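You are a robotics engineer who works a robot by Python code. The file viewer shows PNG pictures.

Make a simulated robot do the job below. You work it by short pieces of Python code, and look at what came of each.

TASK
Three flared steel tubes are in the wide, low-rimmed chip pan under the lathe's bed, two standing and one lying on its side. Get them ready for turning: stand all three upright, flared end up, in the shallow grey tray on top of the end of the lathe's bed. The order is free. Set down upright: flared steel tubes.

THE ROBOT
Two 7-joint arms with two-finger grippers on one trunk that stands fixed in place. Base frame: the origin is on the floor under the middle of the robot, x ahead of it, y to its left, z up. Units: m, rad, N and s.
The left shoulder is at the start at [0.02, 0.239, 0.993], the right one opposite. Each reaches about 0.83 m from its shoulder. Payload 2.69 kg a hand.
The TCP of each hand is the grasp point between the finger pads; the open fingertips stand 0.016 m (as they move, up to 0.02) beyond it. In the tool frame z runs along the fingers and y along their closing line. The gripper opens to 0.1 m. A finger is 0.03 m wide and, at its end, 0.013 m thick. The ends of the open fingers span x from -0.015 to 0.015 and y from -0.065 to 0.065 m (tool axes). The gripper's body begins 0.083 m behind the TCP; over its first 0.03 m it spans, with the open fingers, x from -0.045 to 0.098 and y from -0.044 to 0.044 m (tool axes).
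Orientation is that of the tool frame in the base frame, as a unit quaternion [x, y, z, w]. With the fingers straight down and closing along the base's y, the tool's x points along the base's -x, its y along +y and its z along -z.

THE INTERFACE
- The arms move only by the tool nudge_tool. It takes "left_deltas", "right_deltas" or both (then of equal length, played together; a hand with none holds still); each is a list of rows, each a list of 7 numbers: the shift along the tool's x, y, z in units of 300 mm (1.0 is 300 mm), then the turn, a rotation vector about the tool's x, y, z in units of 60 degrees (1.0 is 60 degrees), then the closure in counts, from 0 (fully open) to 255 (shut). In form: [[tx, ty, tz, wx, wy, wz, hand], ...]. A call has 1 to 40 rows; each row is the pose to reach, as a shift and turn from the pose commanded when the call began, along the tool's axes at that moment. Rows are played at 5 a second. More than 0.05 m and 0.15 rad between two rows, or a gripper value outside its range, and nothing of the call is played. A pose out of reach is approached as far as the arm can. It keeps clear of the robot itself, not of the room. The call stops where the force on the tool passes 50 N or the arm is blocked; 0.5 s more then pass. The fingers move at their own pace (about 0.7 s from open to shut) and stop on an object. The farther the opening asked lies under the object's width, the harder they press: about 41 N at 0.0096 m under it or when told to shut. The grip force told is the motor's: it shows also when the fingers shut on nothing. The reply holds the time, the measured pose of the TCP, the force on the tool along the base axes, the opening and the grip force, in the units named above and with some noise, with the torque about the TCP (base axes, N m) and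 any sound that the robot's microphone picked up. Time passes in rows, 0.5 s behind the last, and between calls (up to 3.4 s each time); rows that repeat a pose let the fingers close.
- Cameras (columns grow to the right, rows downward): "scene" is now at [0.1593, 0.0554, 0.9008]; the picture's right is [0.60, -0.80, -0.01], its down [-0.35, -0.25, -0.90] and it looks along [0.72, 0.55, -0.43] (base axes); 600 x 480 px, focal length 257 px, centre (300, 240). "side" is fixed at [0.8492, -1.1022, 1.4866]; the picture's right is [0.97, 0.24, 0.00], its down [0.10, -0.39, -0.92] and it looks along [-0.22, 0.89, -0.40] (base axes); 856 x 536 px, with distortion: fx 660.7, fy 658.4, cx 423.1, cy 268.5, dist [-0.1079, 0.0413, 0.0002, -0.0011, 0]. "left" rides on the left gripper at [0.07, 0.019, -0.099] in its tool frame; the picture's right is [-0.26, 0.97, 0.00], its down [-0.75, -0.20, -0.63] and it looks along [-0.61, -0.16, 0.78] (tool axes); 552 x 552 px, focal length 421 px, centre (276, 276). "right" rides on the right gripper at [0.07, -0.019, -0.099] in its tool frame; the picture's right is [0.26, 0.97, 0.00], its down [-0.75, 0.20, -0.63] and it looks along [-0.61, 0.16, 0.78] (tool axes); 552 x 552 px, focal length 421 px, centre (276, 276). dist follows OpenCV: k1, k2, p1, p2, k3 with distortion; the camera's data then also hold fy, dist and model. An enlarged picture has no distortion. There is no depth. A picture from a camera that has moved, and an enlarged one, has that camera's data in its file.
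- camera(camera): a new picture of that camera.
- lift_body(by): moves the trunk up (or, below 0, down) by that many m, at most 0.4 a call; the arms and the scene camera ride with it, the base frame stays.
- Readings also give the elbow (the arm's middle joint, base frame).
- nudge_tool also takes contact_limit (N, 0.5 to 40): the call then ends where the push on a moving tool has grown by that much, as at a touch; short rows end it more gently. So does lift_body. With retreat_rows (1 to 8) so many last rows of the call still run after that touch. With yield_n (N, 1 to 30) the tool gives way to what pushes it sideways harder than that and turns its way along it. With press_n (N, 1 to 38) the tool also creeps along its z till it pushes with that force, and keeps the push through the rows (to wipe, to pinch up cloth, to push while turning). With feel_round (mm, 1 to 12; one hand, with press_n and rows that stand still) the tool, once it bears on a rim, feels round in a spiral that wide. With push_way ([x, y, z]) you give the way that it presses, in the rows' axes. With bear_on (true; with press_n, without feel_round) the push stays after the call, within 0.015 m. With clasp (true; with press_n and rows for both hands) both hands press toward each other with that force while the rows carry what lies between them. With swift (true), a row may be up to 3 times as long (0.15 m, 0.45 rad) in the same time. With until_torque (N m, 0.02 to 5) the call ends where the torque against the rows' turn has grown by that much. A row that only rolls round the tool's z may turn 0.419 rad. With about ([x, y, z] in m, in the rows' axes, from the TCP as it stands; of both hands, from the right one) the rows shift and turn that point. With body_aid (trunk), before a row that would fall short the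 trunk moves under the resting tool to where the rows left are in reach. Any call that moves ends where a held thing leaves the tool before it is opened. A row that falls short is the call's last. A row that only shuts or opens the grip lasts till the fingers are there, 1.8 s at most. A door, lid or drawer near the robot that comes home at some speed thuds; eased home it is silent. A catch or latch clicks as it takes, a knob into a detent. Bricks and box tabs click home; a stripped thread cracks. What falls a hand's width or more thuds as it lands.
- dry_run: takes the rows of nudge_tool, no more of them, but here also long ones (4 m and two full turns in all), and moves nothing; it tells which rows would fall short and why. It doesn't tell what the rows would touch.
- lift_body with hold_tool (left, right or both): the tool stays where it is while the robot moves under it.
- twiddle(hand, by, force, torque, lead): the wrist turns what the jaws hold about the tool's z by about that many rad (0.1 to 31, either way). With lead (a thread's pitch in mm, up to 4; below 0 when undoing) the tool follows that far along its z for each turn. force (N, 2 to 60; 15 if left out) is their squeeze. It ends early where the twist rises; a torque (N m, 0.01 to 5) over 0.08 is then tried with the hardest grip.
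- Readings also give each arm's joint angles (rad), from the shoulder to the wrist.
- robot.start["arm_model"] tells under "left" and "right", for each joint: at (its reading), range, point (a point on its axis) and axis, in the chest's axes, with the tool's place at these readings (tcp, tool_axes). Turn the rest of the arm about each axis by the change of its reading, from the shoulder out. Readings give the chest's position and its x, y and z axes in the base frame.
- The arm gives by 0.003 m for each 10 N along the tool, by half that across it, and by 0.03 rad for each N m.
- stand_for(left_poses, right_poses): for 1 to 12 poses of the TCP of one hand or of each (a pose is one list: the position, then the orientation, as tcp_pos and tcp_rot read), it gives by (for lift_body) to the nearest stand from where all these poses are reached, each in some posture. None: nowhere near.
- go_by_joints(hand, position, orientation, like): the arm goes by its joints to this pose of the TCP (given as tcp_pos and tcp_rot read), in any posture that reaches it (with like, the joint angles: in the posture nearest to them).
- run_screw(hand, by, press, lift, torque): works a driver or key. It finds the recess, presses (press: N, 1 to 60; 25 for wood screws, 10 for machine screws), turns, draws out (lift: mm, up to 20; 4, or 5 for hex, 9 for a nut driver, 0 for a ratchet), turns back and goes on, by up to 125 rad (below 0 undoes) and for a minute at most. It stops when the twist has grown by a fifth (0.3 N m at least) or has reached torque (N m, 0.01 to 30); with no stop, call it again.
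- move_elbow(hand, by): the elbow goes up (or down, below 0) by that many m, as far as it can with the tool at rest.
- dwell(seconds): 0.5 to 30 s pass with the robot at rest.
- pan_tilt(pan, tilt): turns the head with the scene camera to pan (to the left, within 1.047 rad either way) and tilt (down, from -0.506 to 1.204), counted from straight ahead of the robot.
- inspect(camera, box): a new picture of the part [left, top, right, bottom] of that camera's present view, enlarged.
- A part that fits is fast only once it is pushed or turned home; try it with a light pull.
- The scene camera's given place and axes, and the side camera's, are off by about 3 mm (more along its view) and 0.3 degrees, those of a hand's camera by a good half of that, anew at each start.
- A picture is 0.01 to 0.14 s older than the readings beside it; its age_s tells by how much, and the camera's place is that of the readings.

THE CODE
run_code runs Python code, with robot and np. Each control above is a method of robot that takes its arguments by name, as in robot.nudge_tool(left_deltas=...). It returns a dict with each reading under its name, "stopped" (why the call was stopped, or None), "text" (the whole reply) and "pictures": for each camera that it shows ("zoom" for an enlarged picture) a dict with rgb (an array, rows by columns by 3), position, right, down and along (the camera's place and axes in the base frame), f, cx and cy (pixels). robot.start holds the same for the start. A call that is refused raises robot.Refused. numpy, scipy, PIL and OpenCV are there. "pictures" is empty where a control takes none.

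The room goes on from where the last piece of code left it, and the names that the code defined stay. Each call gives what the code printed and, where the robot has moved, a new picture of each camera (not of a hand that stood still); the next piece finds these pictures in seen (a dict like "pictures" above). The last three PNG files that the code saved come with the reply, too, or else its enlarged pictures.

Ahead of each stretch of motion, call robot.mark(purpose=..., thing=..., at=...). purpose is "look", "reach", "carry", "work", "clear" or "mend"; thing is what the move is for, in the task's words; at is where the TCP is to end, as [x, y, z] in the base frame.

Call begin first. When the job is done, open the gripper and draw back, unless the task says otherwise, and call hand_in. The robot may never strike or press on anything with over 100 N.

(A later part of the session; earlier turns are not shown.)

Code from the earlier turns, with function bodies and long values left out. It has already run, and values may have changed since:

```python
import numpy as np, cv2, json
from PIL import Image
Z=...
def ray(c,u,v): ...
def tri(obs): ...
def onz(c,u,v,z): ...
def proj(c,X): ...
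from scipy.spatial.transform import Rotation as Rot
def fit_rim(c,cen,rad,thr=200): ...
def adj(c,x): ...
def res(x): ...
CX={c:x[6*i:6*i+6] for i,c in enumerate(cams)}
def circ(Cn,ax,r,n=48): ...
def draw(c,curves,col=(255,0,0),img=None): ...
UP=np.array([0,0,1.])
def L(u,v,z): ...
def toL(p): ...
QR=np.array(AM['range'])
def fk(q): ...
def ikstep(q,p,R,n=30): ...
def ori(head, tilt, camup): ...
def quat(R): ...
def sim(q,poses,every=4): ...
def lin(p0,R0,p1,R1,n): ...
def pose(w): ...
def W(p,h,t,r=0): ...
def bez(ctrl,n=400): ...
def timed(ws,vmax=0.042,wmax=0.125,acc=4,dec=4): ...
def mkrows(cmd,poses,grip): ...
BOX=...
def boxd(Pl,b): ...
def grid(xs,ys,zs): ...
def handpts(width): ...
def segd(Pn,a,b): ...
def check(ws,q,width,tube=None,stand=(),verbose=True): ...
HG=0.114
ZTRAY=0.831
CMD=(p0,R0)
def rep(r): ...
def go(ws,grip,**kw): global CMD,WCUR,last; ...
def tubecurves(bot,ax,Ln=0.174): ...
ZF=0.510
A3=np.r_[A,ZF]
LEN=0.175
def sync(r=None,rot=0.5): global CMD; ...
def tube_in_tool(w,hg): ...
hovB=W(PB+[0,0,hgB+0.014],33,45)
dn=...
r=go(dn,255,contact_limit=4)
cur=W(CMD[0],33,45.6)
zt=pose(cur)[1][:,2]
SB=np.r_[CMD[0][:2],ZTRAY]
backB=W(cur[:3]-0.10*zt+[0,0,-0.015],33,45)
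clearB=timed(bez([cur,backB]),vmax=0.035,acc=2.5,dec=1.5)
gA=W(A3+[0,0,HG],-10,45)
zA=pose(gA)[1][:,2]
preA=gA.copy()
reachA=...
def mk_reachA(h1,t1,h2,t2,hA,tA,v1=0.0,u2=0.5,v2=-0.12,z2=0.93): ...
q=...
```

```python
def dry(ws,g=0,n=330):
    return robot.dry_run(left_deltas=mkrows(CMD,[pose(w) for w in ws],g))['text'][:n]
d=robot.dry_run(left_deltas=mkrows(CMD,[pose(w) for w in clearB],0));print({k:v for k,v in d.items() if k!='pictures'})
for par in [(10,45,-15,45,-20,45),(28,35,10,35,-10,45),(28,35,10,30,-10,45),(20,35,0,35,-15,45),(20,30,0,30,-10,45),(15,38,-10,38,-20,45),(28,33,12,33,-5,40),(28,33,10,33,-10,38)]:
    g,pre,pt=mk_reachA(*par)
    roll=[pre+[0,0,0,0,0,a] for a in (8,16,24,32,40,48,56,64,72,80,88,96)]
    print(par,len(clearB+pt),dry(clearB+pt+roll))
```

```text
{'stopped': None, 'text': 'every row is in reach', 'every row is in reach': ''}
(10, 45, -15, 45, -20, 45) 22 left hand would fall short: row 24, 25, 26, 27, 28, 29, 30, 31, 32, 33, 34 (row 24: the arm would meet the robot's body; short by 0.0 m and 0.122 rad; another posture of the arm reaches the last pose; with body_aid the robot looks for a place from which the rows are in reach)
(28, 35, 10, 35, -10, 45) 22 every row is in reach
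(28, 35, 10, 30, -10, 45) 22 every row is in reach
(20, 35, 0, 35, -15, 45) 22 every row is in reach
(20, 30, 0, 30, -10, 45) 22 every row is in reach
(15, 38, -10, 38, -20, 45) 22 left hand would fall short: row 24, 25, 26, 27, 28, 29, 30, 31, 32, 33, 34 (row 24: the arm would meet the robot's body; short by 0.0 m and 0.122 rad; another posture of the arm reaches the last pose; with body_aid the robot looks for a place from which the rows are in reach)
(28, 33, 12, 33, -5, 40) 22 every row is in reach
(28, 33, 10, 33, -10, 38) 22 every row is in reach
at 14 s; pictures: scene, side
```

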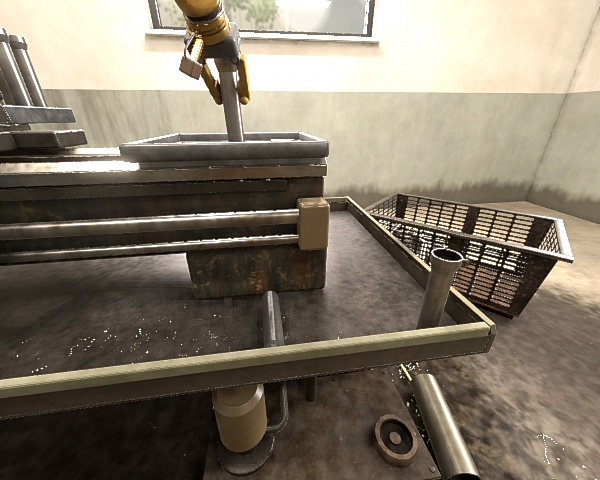

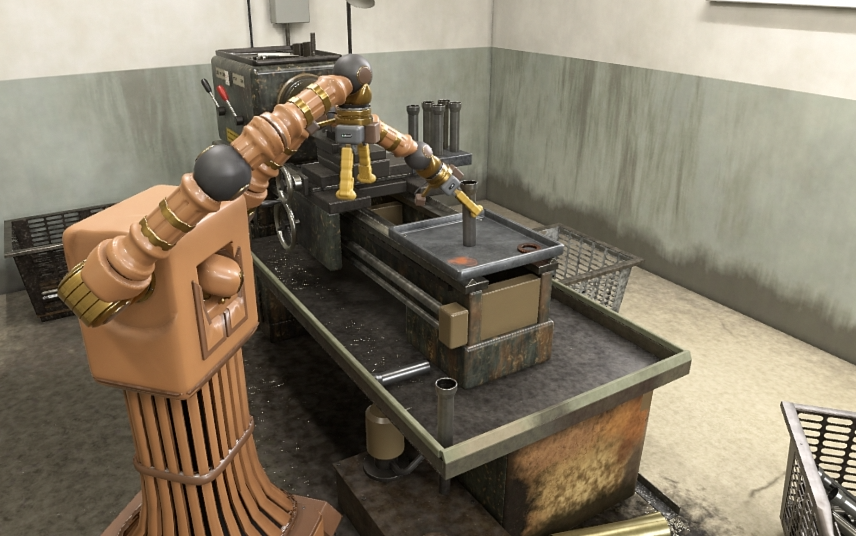

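```python
gA,preA,reachA=mk_reachA(28,33,10,32,-10,45)
roll=[preA+[0,0,0,0,0,a] for a in (8,16,24,32,40,48,56,64,72,80,88,96)]
t=dry(clearB+reachA+roll);print(t)
assert t.startswith('every')
robot.mark(purpose='clear',thing='first flared steel tube',at=[float(a) for a in backB[:3]])
c0=CMD
rows=[[0,0,0,0,0,0,40]]+mkrows(CMD,[pose(w) for w in clearB],[20]+[0]*(len(clearB)-1))
r=robot.nudge_tool(left_deltas=rows);CMD=pose(clearB[-1]);last=r;rep(r)
if r['stopped'] is None:
    t=dry(reachA+roll);print(t)
    if t.startswith('every'):
        robot.mark(purpose='reach',thing='second standing flared steel tube',at=[float(a) for a in gA[:3]])
        r=go(reachA,0)
        zz=robot.inspect(camera='left',box=[100,0,420,320])['pictures']['zoom'];Z['l_preA']=zz
        Image.fromarray(draw(zz,tubecurves(A3,UP,LEN))).save('o1.png')
```

```text
every row is in reach
stopped None | t 16.4 | tcp [0.5107 0.5055 0.9997] L [ 0.7186 -0.0037  0.9997] | err [0.0008 0.0013 0.0001] [-0.0091  0.     -0.0088]
  F [0.2, -0.2, 0.0] T [0.01, 0.02, -0.01] w 0.1 fg 0.1 q [2.723, -0.049, -0.674, 1.82, 0.934, -0.309, -0.717] elbow [0.173, 0.2447, 1.2806] chest [0.0172, 0.0003, 0.9925]
every row is in reach
stopped None | t 20.9 | tcp [0.5453 0.0918 0.6858] L [ 0.4505 -0.3207  0.6858] | err [-0.0022 -0.0025  0.0017] [-0.0043  0.0031 -0.0029]
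  F [-0.1, 0.8, 0.7] T [-0.03, 0.02, 0.01] w 0.1 fg 0.0 q [2.087, -0.239, 0.185, 1.862, 0.209, 0.6, -0.12] elbow [0.3078, 0.1575, 1.1205] chest [0.0173, 0.0003, 0.9927]
at 21 s; pictures: scene, left, side, o1.png
```

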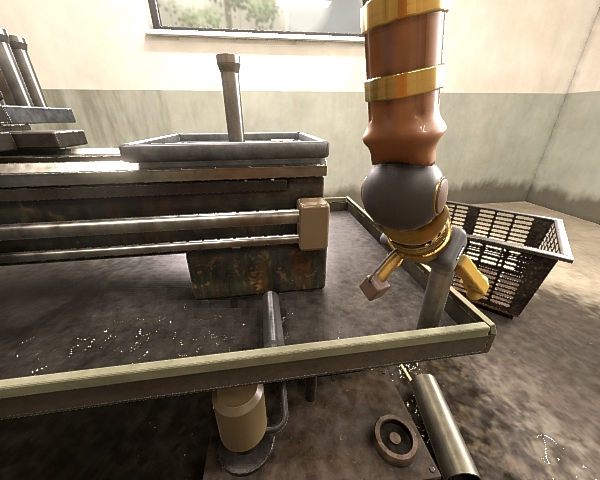

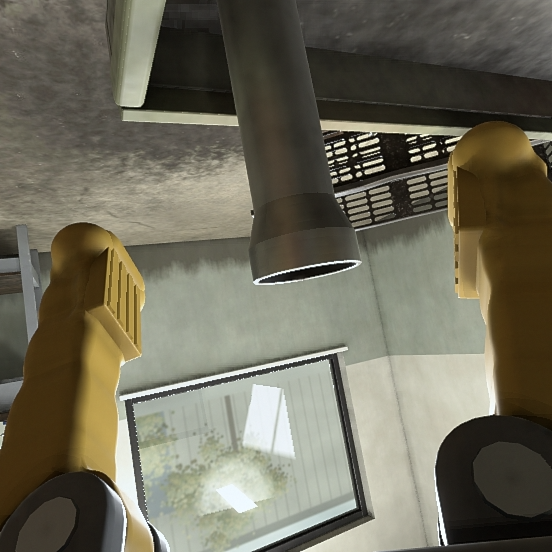

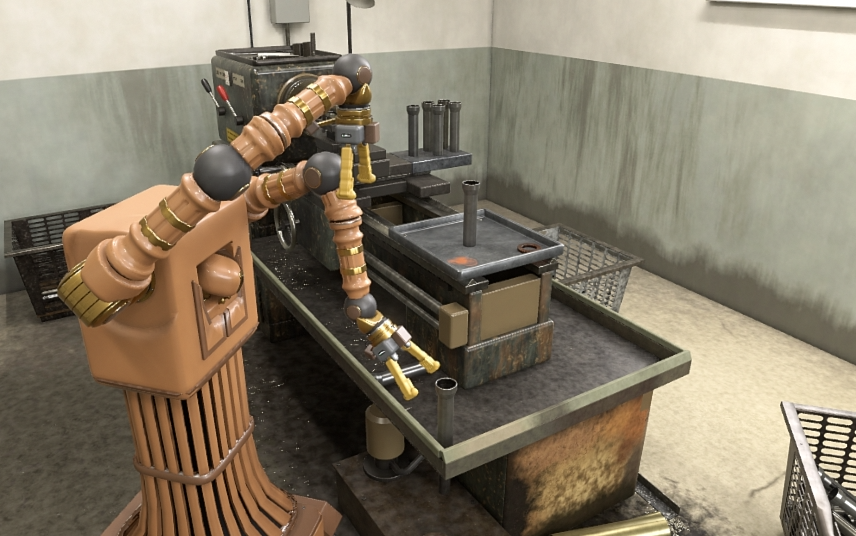

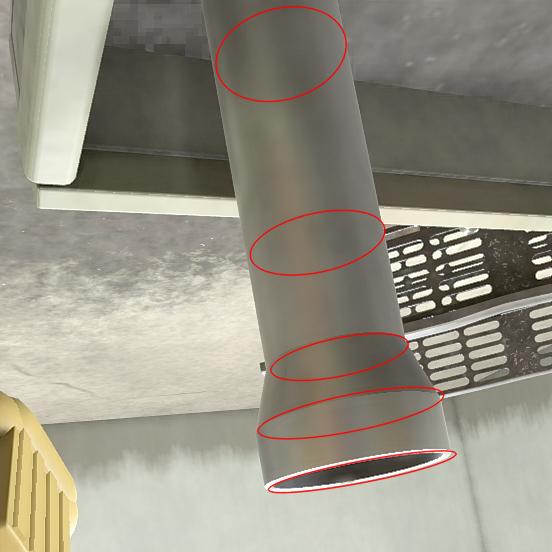

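```python
CMD=(CMD[0]+0.6*(np.array(last['left_tcp_pos'])-CMD[0]),Rot.from_rotvec([-0.003,0.002,-0.002]).as_matrix()@CMD[1])
gA=W(A3+[0,-0.0005,HG],-10,45)
st=WCUR.copy();st[:3]=CMD[0]
pth=timed(bez([st,preA*0.5+gA*0.5,gA]),vmax=0.028,acc=2,dec=3);n=len(pth)
q=check(pth,np.array(last['left_joint angles']),0.1)
t=dry(pth);print(t);assert t.startswith('every')
r=go(pth+[gA],[0]*(n-2)+[30,70]+[255])
hgA=last['left_tcp_pos'][2]-ZF
PA=L(0.785,-0.12,ZTRAY)
hovA=W(PA+[0,0,hgA+0.012],30,45.7)
carryA=timed(bez([gA,W(gA[:3]+[0,0,0.09],-10,45),W(L(0.50,-0.22,0.85),0,45),W(L(0.55,-0.13,1.04),15,45),W(L(0.765,-0.12,1.03),29,45.7),W(hovA[:3]+[0,0,0.035],30,45.7),hovA]))
q=check(carryA,np.array(last['left_joint angles']),0.035,tube=tube_in_tool(gA,hgA),stand=[SB])
print(dry(carryA,255))
print(np.array([np.r_[toL(w[:3]),w[3:]] for w in carryA]).round(3).tolist())
```

```text
6 rows {'-ikerr': (-0.0, 5), 'hand/rim': (0.021, 5), 'hand/rim_end': (0.026, 5), 'arm/rightarm': (0.051, 1)} 
  q end [ 1.82 -0.26  0.1   1.46  0.23  0.44 -0.16] elbow [0.33 0.15 1.04] qmin [ 1.8 -0.3  0.1  1.5  0.2  0.4 -0.2] qmax [ 2.  -0.2  0.2  1.8  0.2  0.6 -0.1]
every row is in reach
stopped None | t 23.4 | tcp [0.6065 0.0837 0.6245] L [ 0.488  -0.3697  0.6245] | err [-0.0002  0.0003  0.0005] [-0.0043 -0.0058 -0.0048]
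  F [0.0, -0.4, -0.1] T [-0.09, 0.01, -0.01] w 0.0352 fg 40.9 q [1.829, -0.22, 0.148, 1.48, 0.244, 0.482, -0.232] elbow [0.3297, 0.1634, 1.0482] chest [0.017, 0.0004, 0.995]
21 rows {'-ikerr': (-0.0, 20), 'hand/rim': (0.034, 0), 'hand/rim_end': (0.044, 0), 'hand/rightarm': (0.063, 9), 'hand/stand0': (0.04, 20), 'arm/rightarm': (0.049, 3), 'tube/rim': (0.022, 0), 'tube/rim_end': (0.035, 0), 'tube/bed': (-0.002, 20), 'tube/tray_front': (0.035, 13), 'tube/tray_right': (0.046, 19), 'tube/stand0': (0.057, 18)} 
  q end [ 2.39  0.02 -0.5   1.34  0.4  -0.36 -0.06] elbow [0.26 0.26 1.21] qmin [ 1.8 -0.2 -0.5  1.3  0.3 -0.4 -0.2] qmax [ 3.   0.   0.2  2.2  0.4  0.4 -0.1]
every row is in reach
[[0.488, -0.37, 0.632, -9.986, 45.0, 0.0], [0.488, -0.368, 0.651, -9.848, 45.0, 0.0], [0.489, -0.361, 0.679, -9.357, 45.0, 0.0], [0.49, -0.344, 0.715, -8.225, 45.0, 0.0], [0.493, -0.322, 0.75, -6.596, 45.0, 0.0], [0.496, -0.297, 0.783, -4.648, 45.0, 0.0], [0.5, -0.27, 0.815, -2.464, 45.0, 0.0], [0.505, -0.244, 0.846, -0.094, 45.0, 0.0], [0.511, -0.219, 0.879, 2.432, 45.0, 0.0], [0.52, -0.196, 0.913, 5.14, 45.005, 0.0], [0.532, -0.176, 0.947, 8.092, 45.019, 0.0], [0.55, -0.158, 0.98, 11.356, 45.052, 0.0], [0.578, -0.143, 1.007, 14.901, 45.118, 0.0], [0.615, -0.133, 1.023, 18.403, 45.223, 0.0], [0.656, -0.127, 1.03, 21.605, 45.345, 0.0], [0.697, -0.124, 1.029, 24.506, 45.472, 0.0], [0.738, -0.122, 1.021, 27.147, 45.594, 0.0], [0.771, -0.12, 1.004, 29.171, 45.677, 0.0], [0.783, -0.12, 0.98, 29.889, 45.698, 0.0], [0.785, -0.12, 0.964, 29.994, 45.7, 0.0], [0.785, -0.12, 0.958, 30.0, 45.7, 0.0]]
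at 23 s; pictures: scene, left, side
```

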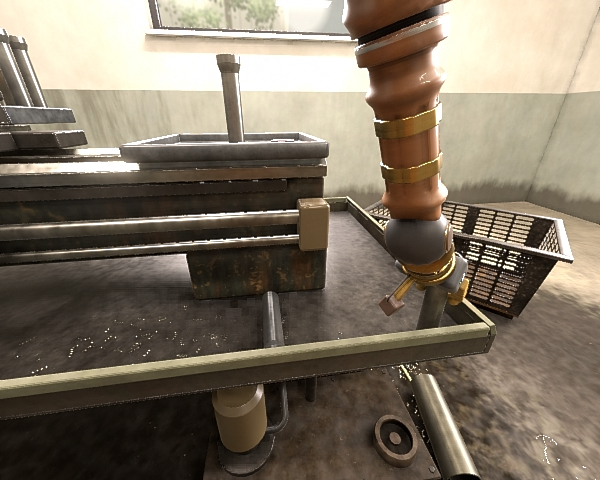

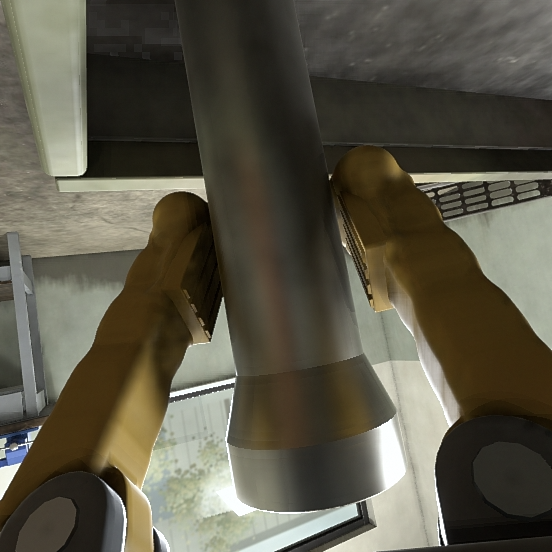

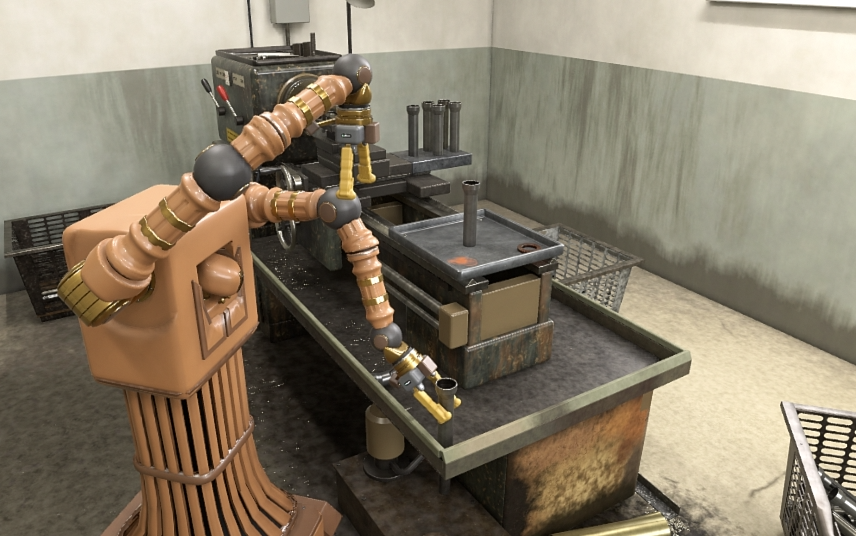

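```python
robot.mark(purpose='carry',thing='second flared steel tube, to the grey tray',at=[float(a) for a in PA+[0,0,hgA]])
r=go(carryA,255)
pm=np.array(r['left_tcp_pos'])
zs=robot.inspect(camera='side',box=[430,150,570,290])['pictures']['zoom']
zc=robot.inspect(camera='scene',box=[190,40,350,170])['pictures']['zoom']
ims=[draw(adj(z,CX[k]),tubecurves(pm-[0,0,hgA],UP,LEN)+tubecurves(SB,UP,LEN)) for z,k in((zs,'side'),(zc,'scene'))]
Image.fromarray(ims[0]).save('o1.png');Image.fromarray(ims[1]).save('o2.png')
```

```text
stopped None | t 27.9 | tcp [0.6387 0.4716 0.9576] L [ 0.7851 -0.1182  0.9576] | err [-0.0012  0.0014  0.0001] [-0.0007 -0.0023  0.0002]
  F [0.4, 0.5, -2.0] T [-0.02, 0.05, -0.01] w 0.0352 fg 40.8 q [2.428, 0.033, -0.483, 1.381, 0.38, -0.328, -0.063] elbow [0.2509, 0.2651, 1.2203] chest [0.0165, -0.0002, 0.9923]
at 28 s; pictures: scene, left, side, o1.png, o2.png
```

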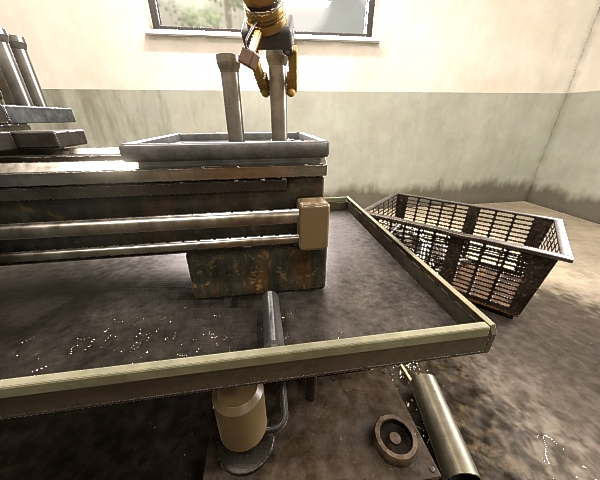

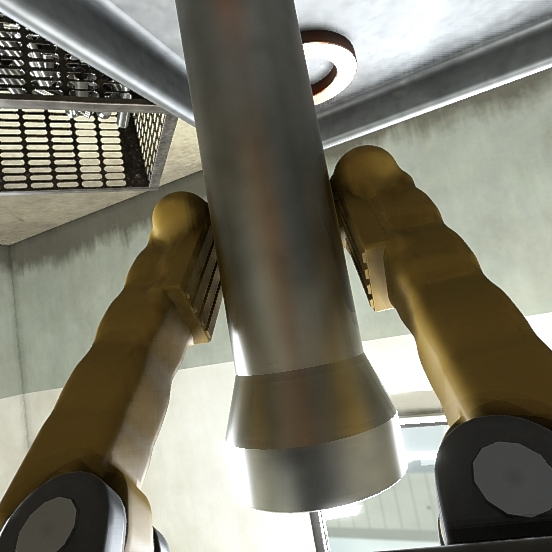

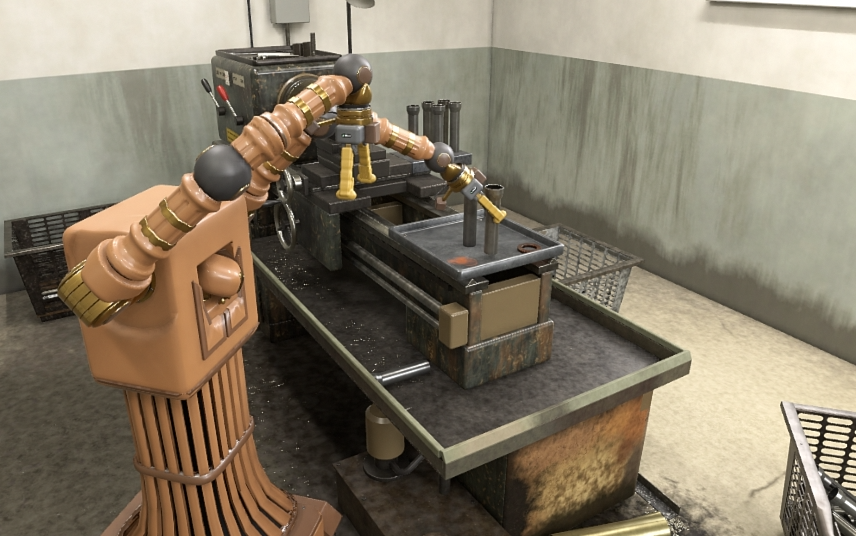

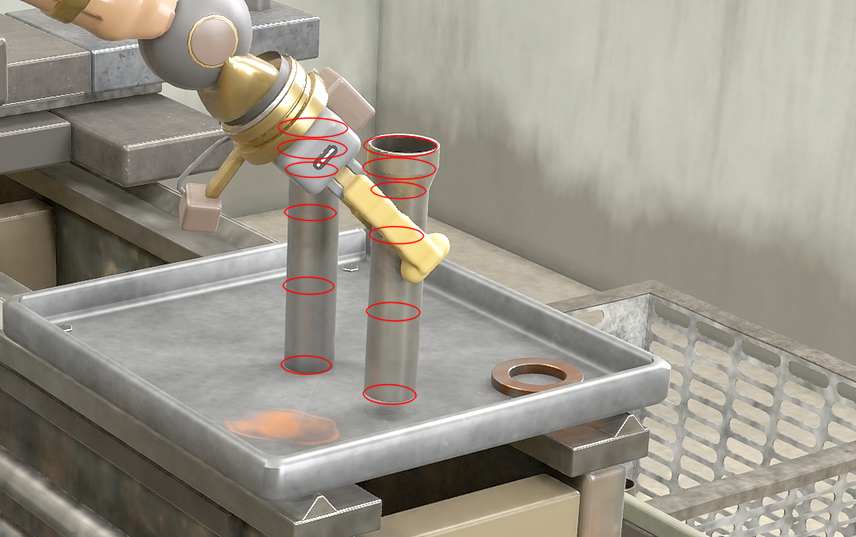

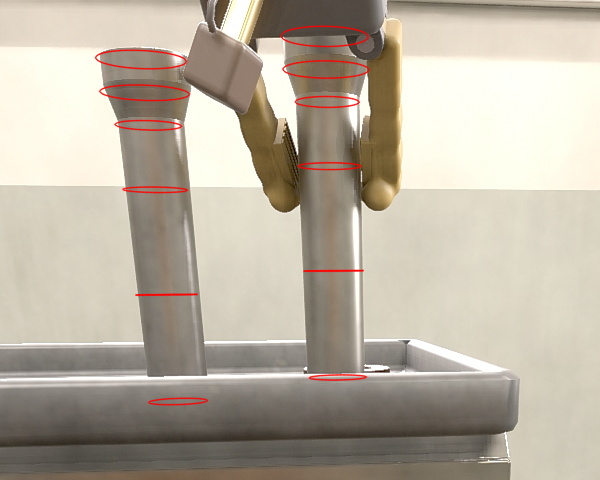

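```python
dn=[W(hovA[:3]-[0,0,d],30,45.7) for d in (0.005,0.009,0.012,0.0145,0.017,0.0195)]
r=go(dn,255,contact_limit=4)
```

```text
stopped stopped in row 6 (left hand): the force on the tool changed by as much as was asked; the commanded pose now lies on the row's line, as far along as the tool got | t 29.6 | tcp [0.6383 0.4694 0.9443] L [ 0.7833 -0.1194  0.9443] | err [-0.0016 -0.0008  0.0063] [ 0.0016 -0.0009 -0.0013]
  F [-0.3, 1.0, 0.3] T [0.04, 0.03, 0.0] w 0.0352 fg 41.0 q [2.41, 0.038, -0.473, 1.393, 0.38, -0.297, -0.063] elbow [0.2528, 0.2649, 1.2161] chest [0.0162, -0.0003, 0.9923]
at 30 s; pictures: scene, left, side
```

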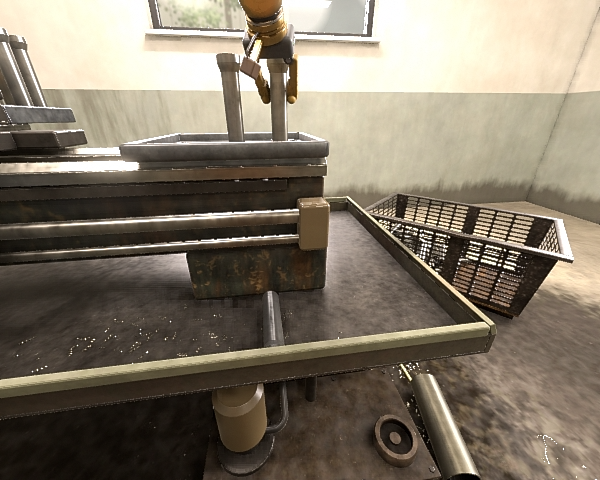

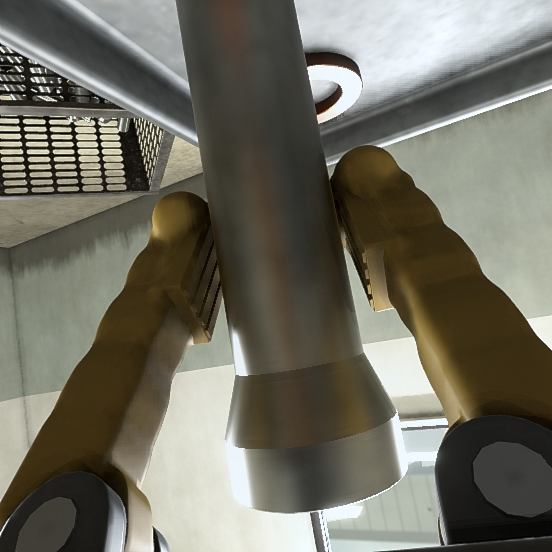

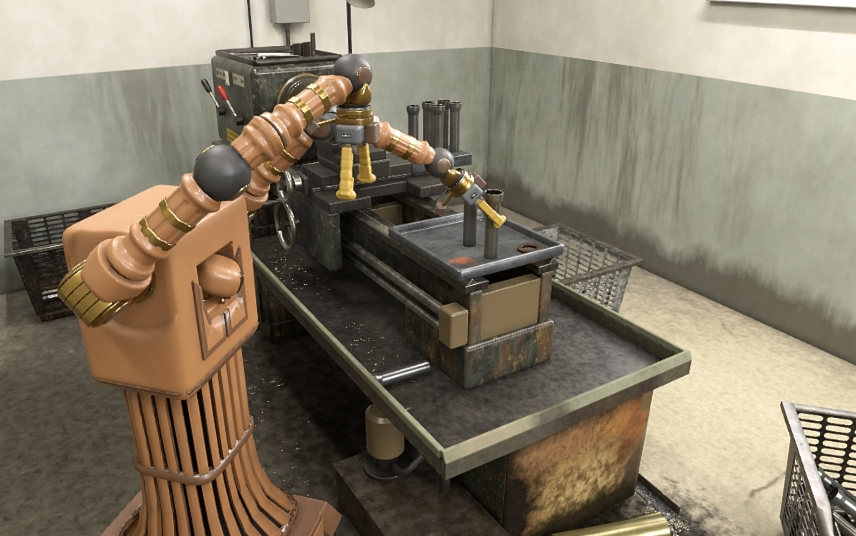

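```python
sync(rot=0.3)
SA=np.r_[CMD[0][:2]+0.002*np.array([.866,.5]),ZTRAY]
cur=W(CMD[0],30,45.7);zt=pose(cur)[1][:,2]
backA=W(cur[:3]-0.10*zt+[0,0,-0.015],30,46)
clearA=timed(bez([cur,backA]),vmax=0.035,acc=2.5,dec=1.5)
UC,VC,ZC=0.535,-0.072,0.5365
gC=W(L(UC,VC,ZC),45,80);zC=pose(gC)[1][:,2]
preC=gC.copy();preC[:3]-=0.085*zC
def mk_reachC(t1=50,t2=68,h1=33,h2=42):
    return timed(bez([backA,W(L(0.60,-0.08,1.01),h1,t1),W(L(0.50,-0.072,0.93),h2,t2),W(preC[:3]-0.10*zC,45,80),preC]),acc=2)
reachC=mk_reachC()
q=np.array(last['left_joint angles'])
q=check(clearA,q,0.072,stand=[SB,SA]);q=check(reachC,q,0.08,stand=[SB,SA]);qC=check(timed(bez([preC,gC])),q,0.08)
# finer model of the held tube
def tubepts(w,plain,flare):
    p,R=pose(w);ax=(flare-plain)/np.linalg.norm(flare-plain)
    X=np.vstack([circ(plain+ax*h,ax,r,12) for h,r in[(0,.018),(.03,.018),(.06,.018),(.09,.018),(.12,.018),(.145,.018),(.16,.024),(.175,.024)]])
    return (X-p)@R
def tubecheck(ws,T,stand):
    best={}
    for i,w in enumerate(ws):
        p,R=pose(w);X=p+T@R.T
        ds={k:boxd(toL(X),b).min() for k,b in BOX.items()}
        ds['floor']=X[:,2].min()-ZF
        for j,s in enumerate(stand):ds['st%d'%j]=segd(X,s,s+[0,0,.17]).min()-0.024
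        for k,d in ds.items():
            if k not in best or d<best[k][0]:best[k]=(round(float(d),3),i)
    print('  tube',{k:v for k,v in best.items() if v[0]<0.08})
TC=tubepts(gC,L(0.624,VC,ZF+0.0178),L(0.449,VC,ZF+0.0243))
PC=L(0.785,0.08,ZTRAY)
def mk_carryC(sg,hd=40,tl=12.1,hg=0.089):
    hov=W(PC+[0,0,hg+0.016],hd,tl,sg*180)
    c1=[gC,W(L(UC+0.012,VC,0.57),45,80),W(L(UC+0.010,VC,0.615),45,80,0),W(L(0.505,VC,0.635),45,80,sg*10),W(L(0.50,-0.06,0.76),45,76,sg*45),W(L(0.52,-0.02,0.93),45,62,sg*95),W(L(0.60,0.05,1.02),43,40,sg*150),W(L(0.70,0.08,1.02),hd,20,sg*178),W(hov[:3]+[0,0,0.045],hd,tl,sg*180),hov]
    return hov,bez(c1,700)
for sg in (1,-1):
    hov,cv=mk_carryC(sg);cw=timed(cv)
    check(cw,qC,0.035,stand=[SB,SA]);tubecheck(cw,TC,[SB,SA])
    seq=clearA[1::3]+reachC[1::2]+[preC,gC]+cw[1::2]+[hov]
    print(sg,len(seq),dry(seq,0,400))
```

```text
5 rows {'-ikerr': (-0.0, 4), 'hand/tray_right': (0.07, 0), 'hand/stand0': (0.022, 0), 'hand/stand1': (0.012, 0)} 
  q end [ 2.63 -0.08 -0.48  1.63  0.38 -0.33 -0.06] elbow [0.2  0.23 1.26] qmin [ 2.4 -0.1 -0.5  1.4  0.4 -0.3 -0.1] qmax [ 2.6  0.  -0.5  1.6  0.4 -0.3 -0.1]
15 rows {'-ikerr': (-0.0, 14), 'hand/rim': (0.066, 14), 'hand/block': (0.067, 14), 'hand/rods': (0.07, 14), 'hand/stand0': (0.034, 0), 'hand/stand1': (0.051, 0)} 
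  q end [ 2.05  0.04 -0.14  1.93  0.61  0.01  0.08] elbow [0.32 0.26 1.12] qmin [ 2.1 -0.4 -0.5  1.7  0.4 -0.4 -0.1] qmax [ 2.9  0.  -0.1  2.2  0.6  0.   0.1]
6 rows {'-ikerr': (-0.0, 5), 'hand/rim': (0.024, 5), 'hand/block': (0.056, 4), 'hand/rods': (0.059, 3), 'arm/rods': (0.071, 5)} 
  q end [ 1.79  0.1  -0.1   1.7   0.6   0.06  0.07] elbow [0.34 0.27 1.04] qmin [ 1.8  0.  -0.1  1.7  0.6  0.   0.1] qmax [ 2.   0.1 -0.1  1.9  0.6  0.1  0.1]
35 rows {'-ikerr': (-0.015, 25), 'hand/rim': (0.031, 0), 'hand/block': (0.046, 2), 'hand/rods': (0.046, 2), 'hand/bed': (0.074, 2), 'hand/tray_front': (0.06, 34), 'hand/tray_left': (0.054, 34), 'hand/stand0': (0.039, 31), 'arm/rods': (0.067, 1)} 
  q end [ 2.19 -0.04 -0.93  1.95 -0.13  0.87 -2.33] elbow [0.29 0.25 1.17] qmin [ 1.8 -0.4 -0.9  1.7 -0.5 -0.3 -3. ] qmax [ 3.   0.1 -0.1  2.3  0.9  0.9  0.1]
  tube {'rim': (0.005, 0), 'foot': (0.024, 2), 'block': (0.037, 4), 'rods': (0.016, 4), 'bed': (0.022, 34), 'tray_front': (0.064, 11), 'tray_left': (0.046, 34), 'floor': (0.008, 0), 'st0': (0.051, 34)}
1 29 left hand would fall short: row 28, 29 (row 28: joint 1, 5 at its end (1 is at the shoulder); short by 0.011 m and 0.017 rad; another posture of the arm reaches the last pose; with body_aid the robot looks for a place from which the rows are in reach)
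34 rows {'-ikerr': (-0.009, 33), 'hand/rim': (0.031, 0), 'hand/block': (0.046, 2), 'hand/rods': (0.046, 2), 'hand/bed': (0.074, 2), 'hand/tray_front': (0.06, 33), 'hand/tray_left': (0.054, 33), 'hand/stand0': (0.039, 30), 'arm/rods': (0.067, 1), 'arm/rightarm': (0.063, 31)} 
  q end [ 1.53 -0.26 -1.6   1.95  2.86 -1.01  1.76] elbow [0.34 0.18 0.98] qmin [ 1.5 -0.4 -1.6  1.7  0.6 -1.   0.1] qmax [ 3.   0.1 -0.1  2.3  2.9  0.   1.8]
  tube {'rim': (0.005, 0), 'foot': (0.024, 2), 'block': (0.062, 3), 'rods': (0.017, 4), 'bed': (0.022, 33), 'tray_front': (0.065, 11), 'tray_left': (0.046, 33), 'floor': (0.008, 0), 'st0': (0.051, 33)}
-1 29 every row is in reach
at 30 s; pictures: scene, side
```

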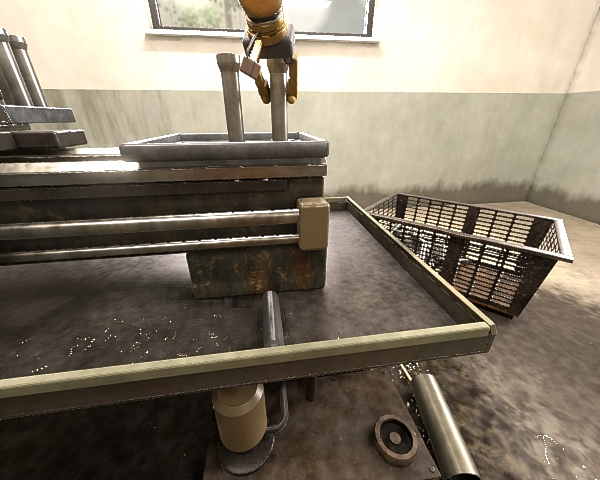

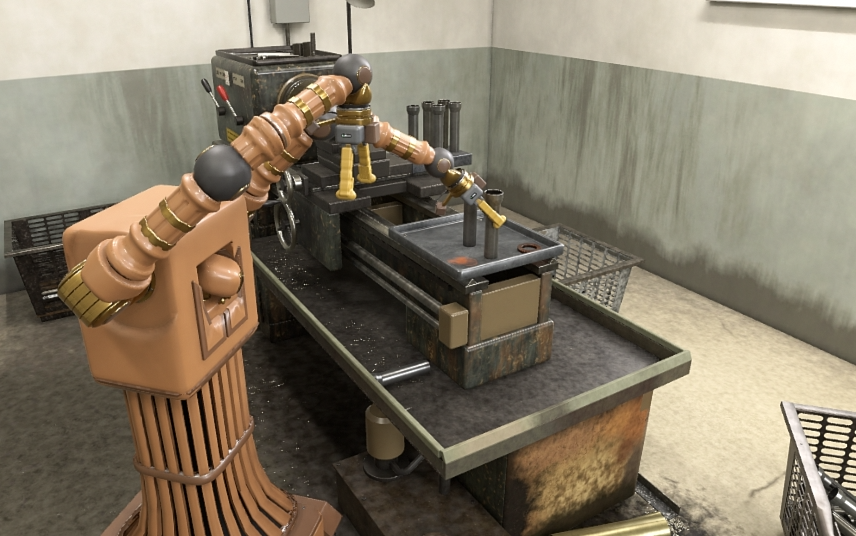

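```python
t=dry(clearA+reachC+timed(bez([preC,gC])));print(t);assert t.startswith('every')
robot.mark(purpose='clear',thing='second flared steel tube',at=[float(a) for a in backA[:3]])
rows=[[0,0,0,0,0,0,72]]+mkrows(CMD,[pose(w) for w in clearA],72)
r=robot.nudge_tool(left_deltas=rows);CMD=pose(clearA[-1]);last=r;rep(r)
if r['stopped'] is None:
    robot.mark(purpose='reach',thing='lying flared steel tube',at=[float(a) for a in gC[:3]])
    r=go(reachC,[72,72,65,58]+[50]*(len(reachC)-4))
    cl=robot.camera(camera='left')['pictures']['left']
    pl,fl=L(0.624,VC,ZF+0.0178),L(0.449,VC,ZF+0.0243)
    Image.fromarray(draw(cl,tubecurves(pl,fl-pl,LEN))).save('o1.png')
    zc=robot.inspect(camera='scene',box=[215,240,335,360])['pictures']['zoom']
    Image.fromarray(draw(adj(zc,CX['scene']),tubecurves(pl,fl-pl,LEN))).save('o2.png')
    zs=robot.inspect(camera='side',box=[340,300,460,400])['pictures']['zoom']
    Image.fromarray(draw(adj(zs,CX['side']),tubecurves(pl,fl-pl,LEN))).save('o3.png')
```

```text
every row is in reach
stopped None | t 31.7 | tcp [0.5801 0.4366 1.0006] L [ 0.7189 -0.1015  1.0006] | err [ 0.0023  0.0021 -0.0003] [-0.0003 -0.0001 -0.0045]
  F [0.1, -0.7, -0.3] T [-0.02, 0.0, 0.0] w 0.0719 fg 0.1 q [2.655, -0.07, -0.473, 1.648, 0.368, -0.318, -0.068] elbow [0.1938, 0.2297, 1.264] chest [0.0163, -0.0004, 0.9923]
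stopped None | t 35.8 | tcp [0.4221 0.3169 0.6208] L [ 0.5226 -0.0744  0.6208] | err [ 0.0033 -0.0001  0.0006] [ 0.0024 -0.0023 -0.0001]
  F [0.4, -0.3, 0.6] T [0.02, 0.0, 0.01] w 0.0799 fg 0.0 q [2.065, 0.044, -0.133, 1.939, 0.504, 0.031, 0.187] elbow [0.3156, 0.2575, 1.1183] chest [0.018, 0.0003, 0.9926]
at 36 s; pictures: scene, left, side, o1.png, o2.png, o3.png
```

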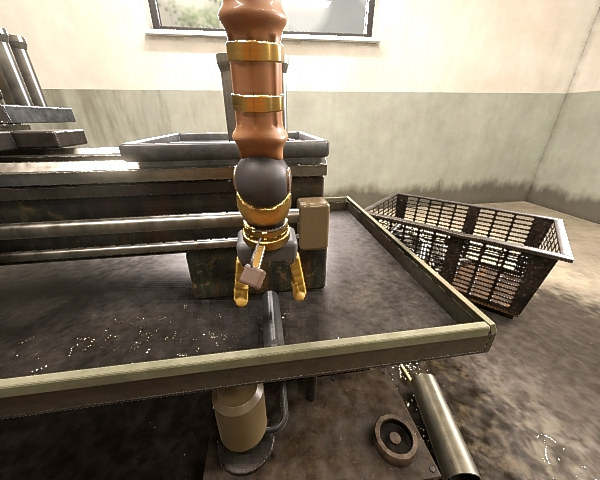

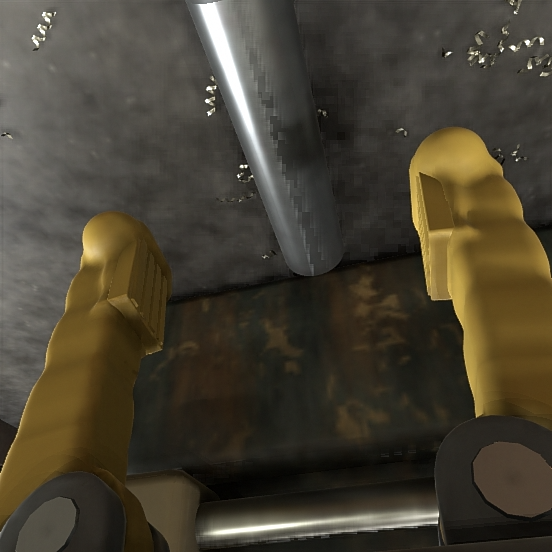

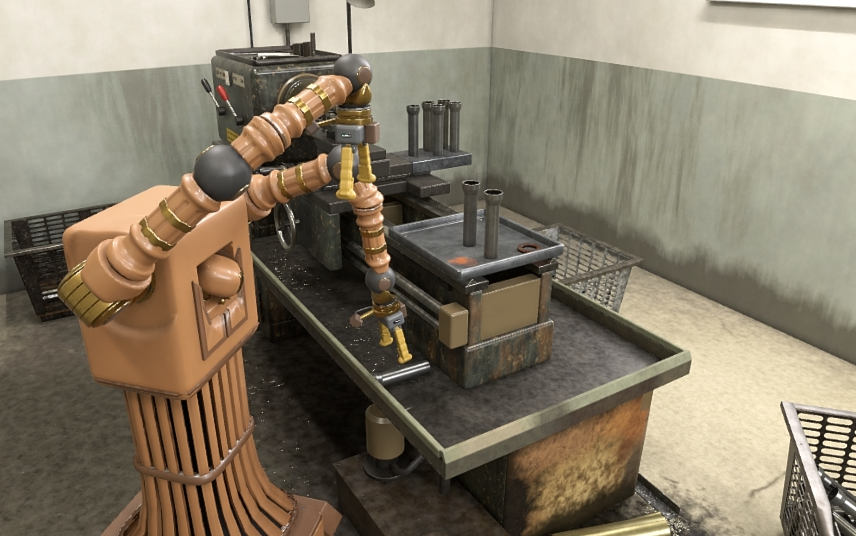

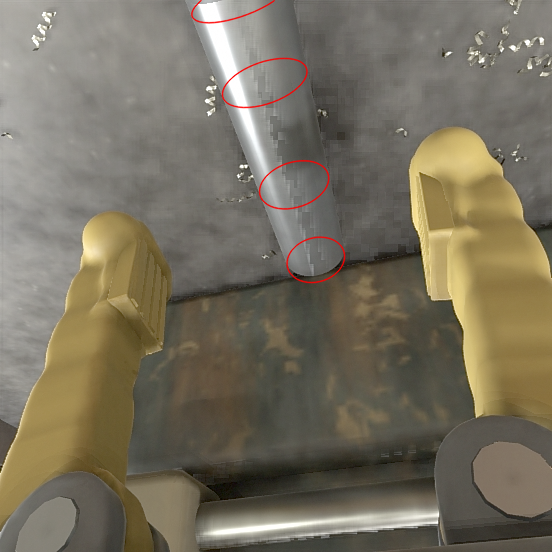

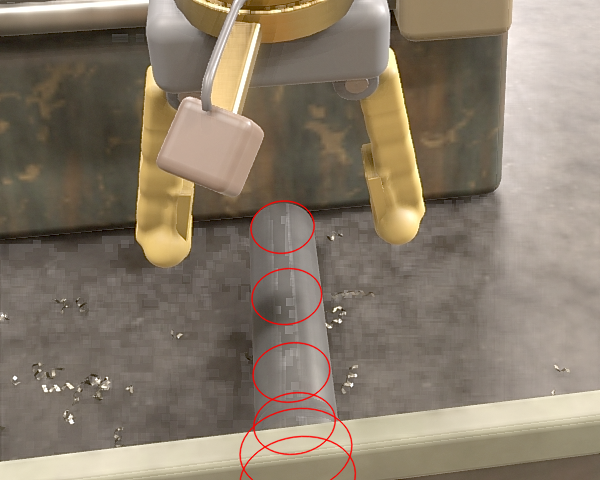

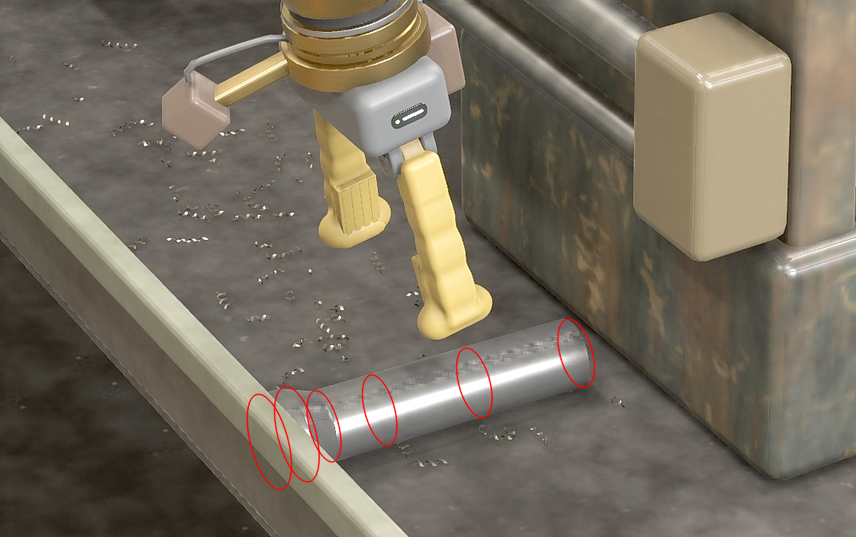

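```python
import time
ZC=0.5348;gC=W(L(0.534,VC,ZC),45,80)
qnow=np.array(last['left_joint angles'])
qC=check(timed(bez([preC,gC])),qnow,0.08)
TC=tubepts(gC,L(0.623,VC,ZF+0.0178),L(0.448,VC,ZF+0.0243))
def carry_from(x,sg,tl=12.1,hg=0.089):
    hd,t4,t5,t6,r4,r5,r6,u4,u5,u6,v4,v5,v6,h4,h5,h6=x
    hov=W(PC+[0,0,hg+0.016],hd,tl,sg*180)
    c1=[gC,W(L(0.546,VC,0.57),45,80),W(L(0.545,VC,0.612),45,80,0),W(L(0.50,VC,0.628),45,78,sg*6),
        W(L(u4,v4,0.76),h4,t4,sg*r4),W(L(u5,v5,0.92),h5,t5,sg*r5),W(L(u6,v6,1.0),h6,t6,sg*r6),W(L(0.70,0.08,1.0),hd,tl+3,sg*178),W(hov[:3]+[0,0,0.045],hd,tl,sg*180),hov]
    return hov,bez(c1,160)
def evalx(x,sg,q):
    hov,cv=carry_from(x,sg);cw=timed(cv);qs=[q];emax=0;clr=1
    for i,w in enumerate(cw):
        p,R=pose(w);q,e=ikstep(q,p-np.array([0.012,0,-0.004]),R,8);qs.append(q);emax=max(emax,e)
        if i>7:
            X=toL(np.vstack([p+TC[::2]@R.T,p+HP@R.T]))
            clr=min(clr,min(boxd(X,BOX[k]).min() for k in('rods','block','tray_front','rim')),segd(X,toL(SB),toL(SB)+[0,0,.17]).min()-0.024)
    qs=np.array(qs);mar=np.minimum(qs-QR[:,0],QR[:,1]-qs).min(0)
    dq=np.abs(np.diff(qs,axis=0))
    cost=300*emax+40*np.sum(np.maximum(0,0.2-mar)**2)*5+0.3*dq.sum()+10*max(0,dq.max()-0.2)+200*max(0,0.038-clr)+0.05*len(cw)
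    return cost,qs,mar,clr,len(cw),dq
HP=handpts(0.035)[::3]
sd=np.array([6,6,8,8,12,14,10,.012,.015,.02,.02,.03,.03,6,8,8])
lo=np.array([10,45,20,10,15,60,120,.46,.47,.53,-.12,-.12,-.05,20,10,10]);hi=np.array([60,85,75,50,90,150,180,.53,.55,.63,0,.06,.1,65,65,65])
rng=np.random.default_rng(0);best={}
for sg,x in((-1,[25,62,42,25,45,100,155,.5,.52,.59,-.07,-.04,.04,38,30,25]),(1,[52,62,42,25,45,100,155,.5,.52,.59,-.07,-.04,.04,48,52,52])):
    x=np.array(x,float);c=evalx(x,sg,qC)[0];t0=time.time();it=0
    while time.time()-t0<25:
        y=np.clip(x+sd*rng.normal(size=16)*(rng.random(16)<0.35),lo,hi);cy=evalx(y,sg,qC)[0];it+=1
        if cy<c:x,c=y,cy
    c,qs,mar,clr,n,dq=evalx(x,sg,qC);best[sg]=x
    print(sg,it,round(c,2),x.round(2).tolist(),'mar',mar.round(2),'clr',round(clr,3),n,'travel',dq.sum(0).round(1),dq.max().round(2));print(qs[::4].round(2),qs[-1].round(2))
```

```text
6 rows {'-ikerr': (-0.0, 5), 'hand/rim': (0.022, 5), 'hand/block': (0.057, 4), 'hand/rods': (0.06, 3), 'arm/rods': (0.072, 5)} 
  q end [ 1.79  0.09 -0.1   1.7   0.5   0.06  0.18] elbow [0.34 0.27 1.03] qmin [ 1.8  0.  -0.1  1.7  0.5  0.   0.2] qmax [ 2.   0.1 -0.1  1.9  0.5  0.1  0.2]
-1 194 6.05 [60.0, 84.48, 38.59, 18.8, 47.14, 95.14, 173.42, 0.49, 0.55, 0.63, -0.0, -0.11, -0.04, 32.45, 35.41, 63.47] mar [0.12 0.25 2.2  0.18 1.53 1.06 0.3 ] clr 0.038 37 travel [1.4 0.8 0.8 1.1 1.5 1.3 2.5] 0.15
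[[ 1.79  0.09 -0.1   1.7   0.5   0.06  0.18]
 [ 2.06  0.04 -0.14  1.94  0.54  0.03  0.22]
 [ 2.46  0.02 -0.23  2.24  0.74 -0.06  0.42]
 [ 2.69 -0.12 -0.23  2.32  0.98 -0.01  0.67]
 [ 2.81 -0.14 -0.12  2.33  1.19  0.24  0.93]
 [ 2.84 -0.1  -0.03  2.29  1.27  0.5   1.29]
 [ 2.84 -0.08 -0.02  2.24  1.32  0.69  1.68]
 [ 2.81 -0.05 -0.07  2.19  1.32  0.83  2.09]
 [ 2.78  0.15 -0.3   2.13  0.98  0.9   2.54]
 [ 2.54  0.38 -0.35  1.87  0.71  0.94  2.69]] [ 2.52  0.39 -0.34  1.87  0.7   0.95  2.7 ]
1 212 11.71 [57.21, 61.85, 39.01, 10.0, 15.0, 130.46, 120.0, 0.48, 0.55, 0.63, -0.08, -0.12, -0.05, 40.38, 25.11, 46.27] mar [0.17 0.02 1.71 0.16 2.24 1.41 0.35] clr 0.039 36 travel [1.6 0.8 0.8 1.1 1.3 0.8 2.8] 0.19
[[ 1.79  0.09 -0.1   1.7   0.5   0.06  0.18]
 [ 2.06  0.03 -0.14  1.95  0.48  0.04  0.16]
 [ 2.41 -0.24 -0.11  2.28  0.37  0.19  0.04]
 [ 2.57 -0.36 -0.14  2.33  0.15  0.19 -0.18]
 [ 2.67 -0.38 -0.15  2.35  0.18  0.21 -0.72]
 [ 2.76 -0.38 -0.17  2.35  0.26  0.26 -1.32]
 [ 2.8  -0.35 -0.23  2.34  0.52  0.46 -2.02]
 [ 2.63 -0.38 -0.53  2.27  0.57  0.59 -2.32]
 [ 2.42 -0.26 -0.8   2.08  0.36  0.51 -2.61]
 [ 2.18 -0.14 -0.85  1.89  0.4   0.56 -2.65]] [ 2.18 -0.14 -0.85  1.89  0.4   0.56 -2.65]
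at 36 s; pictures: none, as the robot has not moved
```

```python
cands=[[45,70,40,19,45,95,165,.49,.54,.62,-.07,-.07,-.02,42,42,45],
[45,65,38,19,40,95,165,.49,.54,.62,-.072,-.072,-.03,45,45,45],
[40,65,38,19,40,95,165,.49,.54,.62,-.072,-.072,-.03,42,38,40],
[35,65,38,19,40,95,160,.49,.54,.62,-.072,-.072,-.03,42,36,35],
[50,72,38,19,45,95,168,.49,.545,.625,-.072,-.072,-.04,42,42,50],
[45,60,33,18,35,90,160,.495,.545,.625,-.075,-.075,-.03,43,42,45]]
inC=timed(bez([preC,gC]))
for x in cands:
    c,qs,mar,clr,n,dq=evalx(np.array(x,float),-1,qC)
    hov,cv=carry_from(x,-1);cw=timed(cv)
    print(round(c,2),'mar',mar.round(2),'clr',round(clr,3),n,qs[-1].round(2),fk(qs[-1])[2][3].round(2))
    print('   ',dry([gC]+cw+[hov-[0,0,0.02,0,0,0]],0,250))
```

```text
13.09 mar [0.   0.19 2.18 0.14 1.63 1.07 0.42] clr 0.04 35 [ 2.72  0.68 -0.33  1.95  0.28  0.94  2.58] [0.15 0.45 1.21]
    every row is in reach
12.86 mar [0.01 0.17 2.18 0.15 1.6  1.06 0.42] clr 0.039 35 [ 2.72  0.68 -0.33  1.95  0.28  0.94  2.58] [0.15 0.45 1.21]
    every row is in reach
14.57 mar [0.   0.28 2.11 0.11 1.75 1.07 0.32] clr 0.038 35 [ 2.74  0.67 -0.4   1.95  0.13  0.87  2.68] [0.14 0.45 1.21]
    every row is in reach
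15.89 mar [0.   0.29 2.06 0.1  1.79 0.55 1.47] clr 0.037 34 [2.96 1.81 0.34 1.95 0.24 1.   1.15] [0.04 0.55 0.92]
    every row is in reach
10.09 mar [0.04 0.16 2.25 0.16 1.63 1.01 0.46] clr 0.041 36 [ 2.68  0.66 -0.28  1.93  0.41  1.    2.54] [0.16 0.44 1.2 ]
    left hand would fall short: row 32 (row 32: joint 1, 7 at its end (1 is at the shoulder); short by 0.033 m and 4.939 rad; another posture of the arm reaches the last pose; with body_aid the robot looks for a place from which the rows are in reach)
14.64 mar [0.   0.27 2.2  0.12 1.76 0.95 0.47] clr 0.039 35 [ 2.73  0.71 -0.31  1.95  0.28  0.95  2.54] [0.14 0.46 1.2 ]
    every row is in reach
at 36 s; pictures: scene, side
```

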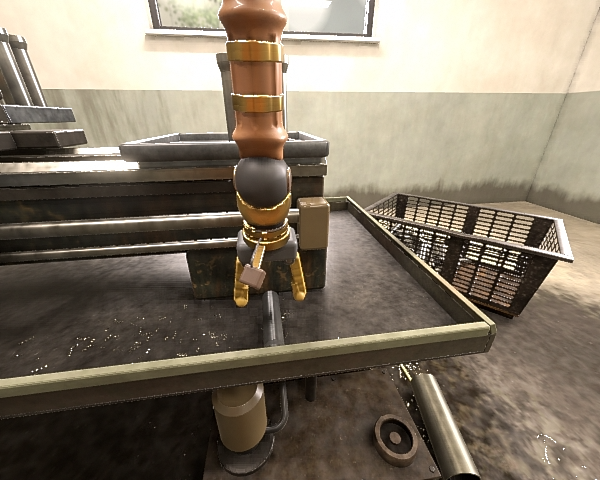

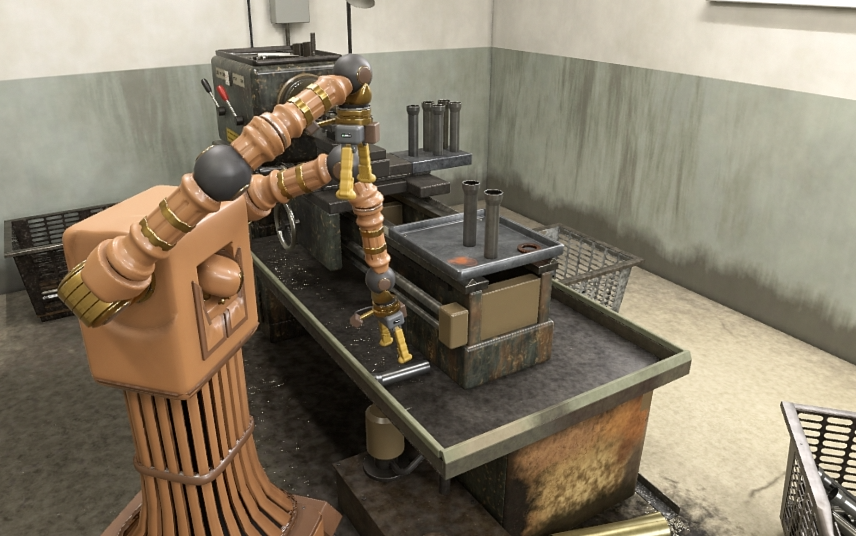

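```python
def mkrows(cmd,poses,grip):
    p0,R0=cmd;g=np.broadcast_to(grip,(len(poses),));rows=[];prev=np.zeros(3)
    for (p,R),gi in zip(poses,g):
        rv=Rot.from_matrix(R0.T@R).as_rotvec();a=np.linalg.norm(rv)
        if a>1e-6:
            alt=rv*(a-2*np.pi)/a
            if np.linalg.norm(alt-prev)<np.linalg.norm(rv-prev):rv=alt
        prev=rv;rows.append(list(map(float,np.r_[R0.T@(p-p0)/0.3,rv/(np.pi/3),gi])))
    return rows
CMD=(CMD[0]+0.7*(np.array(last['left_tcp_pos'])-CMD[0]),Rot.from_rotvec([0.001,-0.001,-0.001]).as_matrix()@CMD[1])
st=WCUR.copy();st[:3]=CMD[0]
pth=timed(bez([st,preC*0.5+gC*0.5,gC]),vmax=0.026,acc=2,dec=4);n=len(pth)
print([round(w[2],4) for w in pth])
r=go(pth+[gC],[50]*(n-1)+[70,255])
zs=robot.inspect(camera='side',box=[350,320,450,400])['pictures']['zoom']
```

```text
[np.float64(0.6105), np.float64(0.5878), np.float64(0.565), np.float64(0.5487), np.float64(0.5386), np.float64(0.5348)]
stopped None | t 38.1 | tcp [0.428  0.3254 0.5335] L [ 0.5327 -0.0725  0.5335] | err [-0.0005 -0.0013 -0.0013] [-0.007   0.0048 -0.001 ]
  F [0.4, 0.2, 0.3] T [-0.02, 0.02, -0.02] w 0.0311 fg 40.5 q [1.803, 0.112, -0.093, 1.714, 0.483, 0.073, 0.176] elbow [0.3394, 0.2762, 1.0368] chest [0.0181, 0.0004, 0.9926]
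at 38 s; pictures: scene, left, side, 086_zoom.png
```

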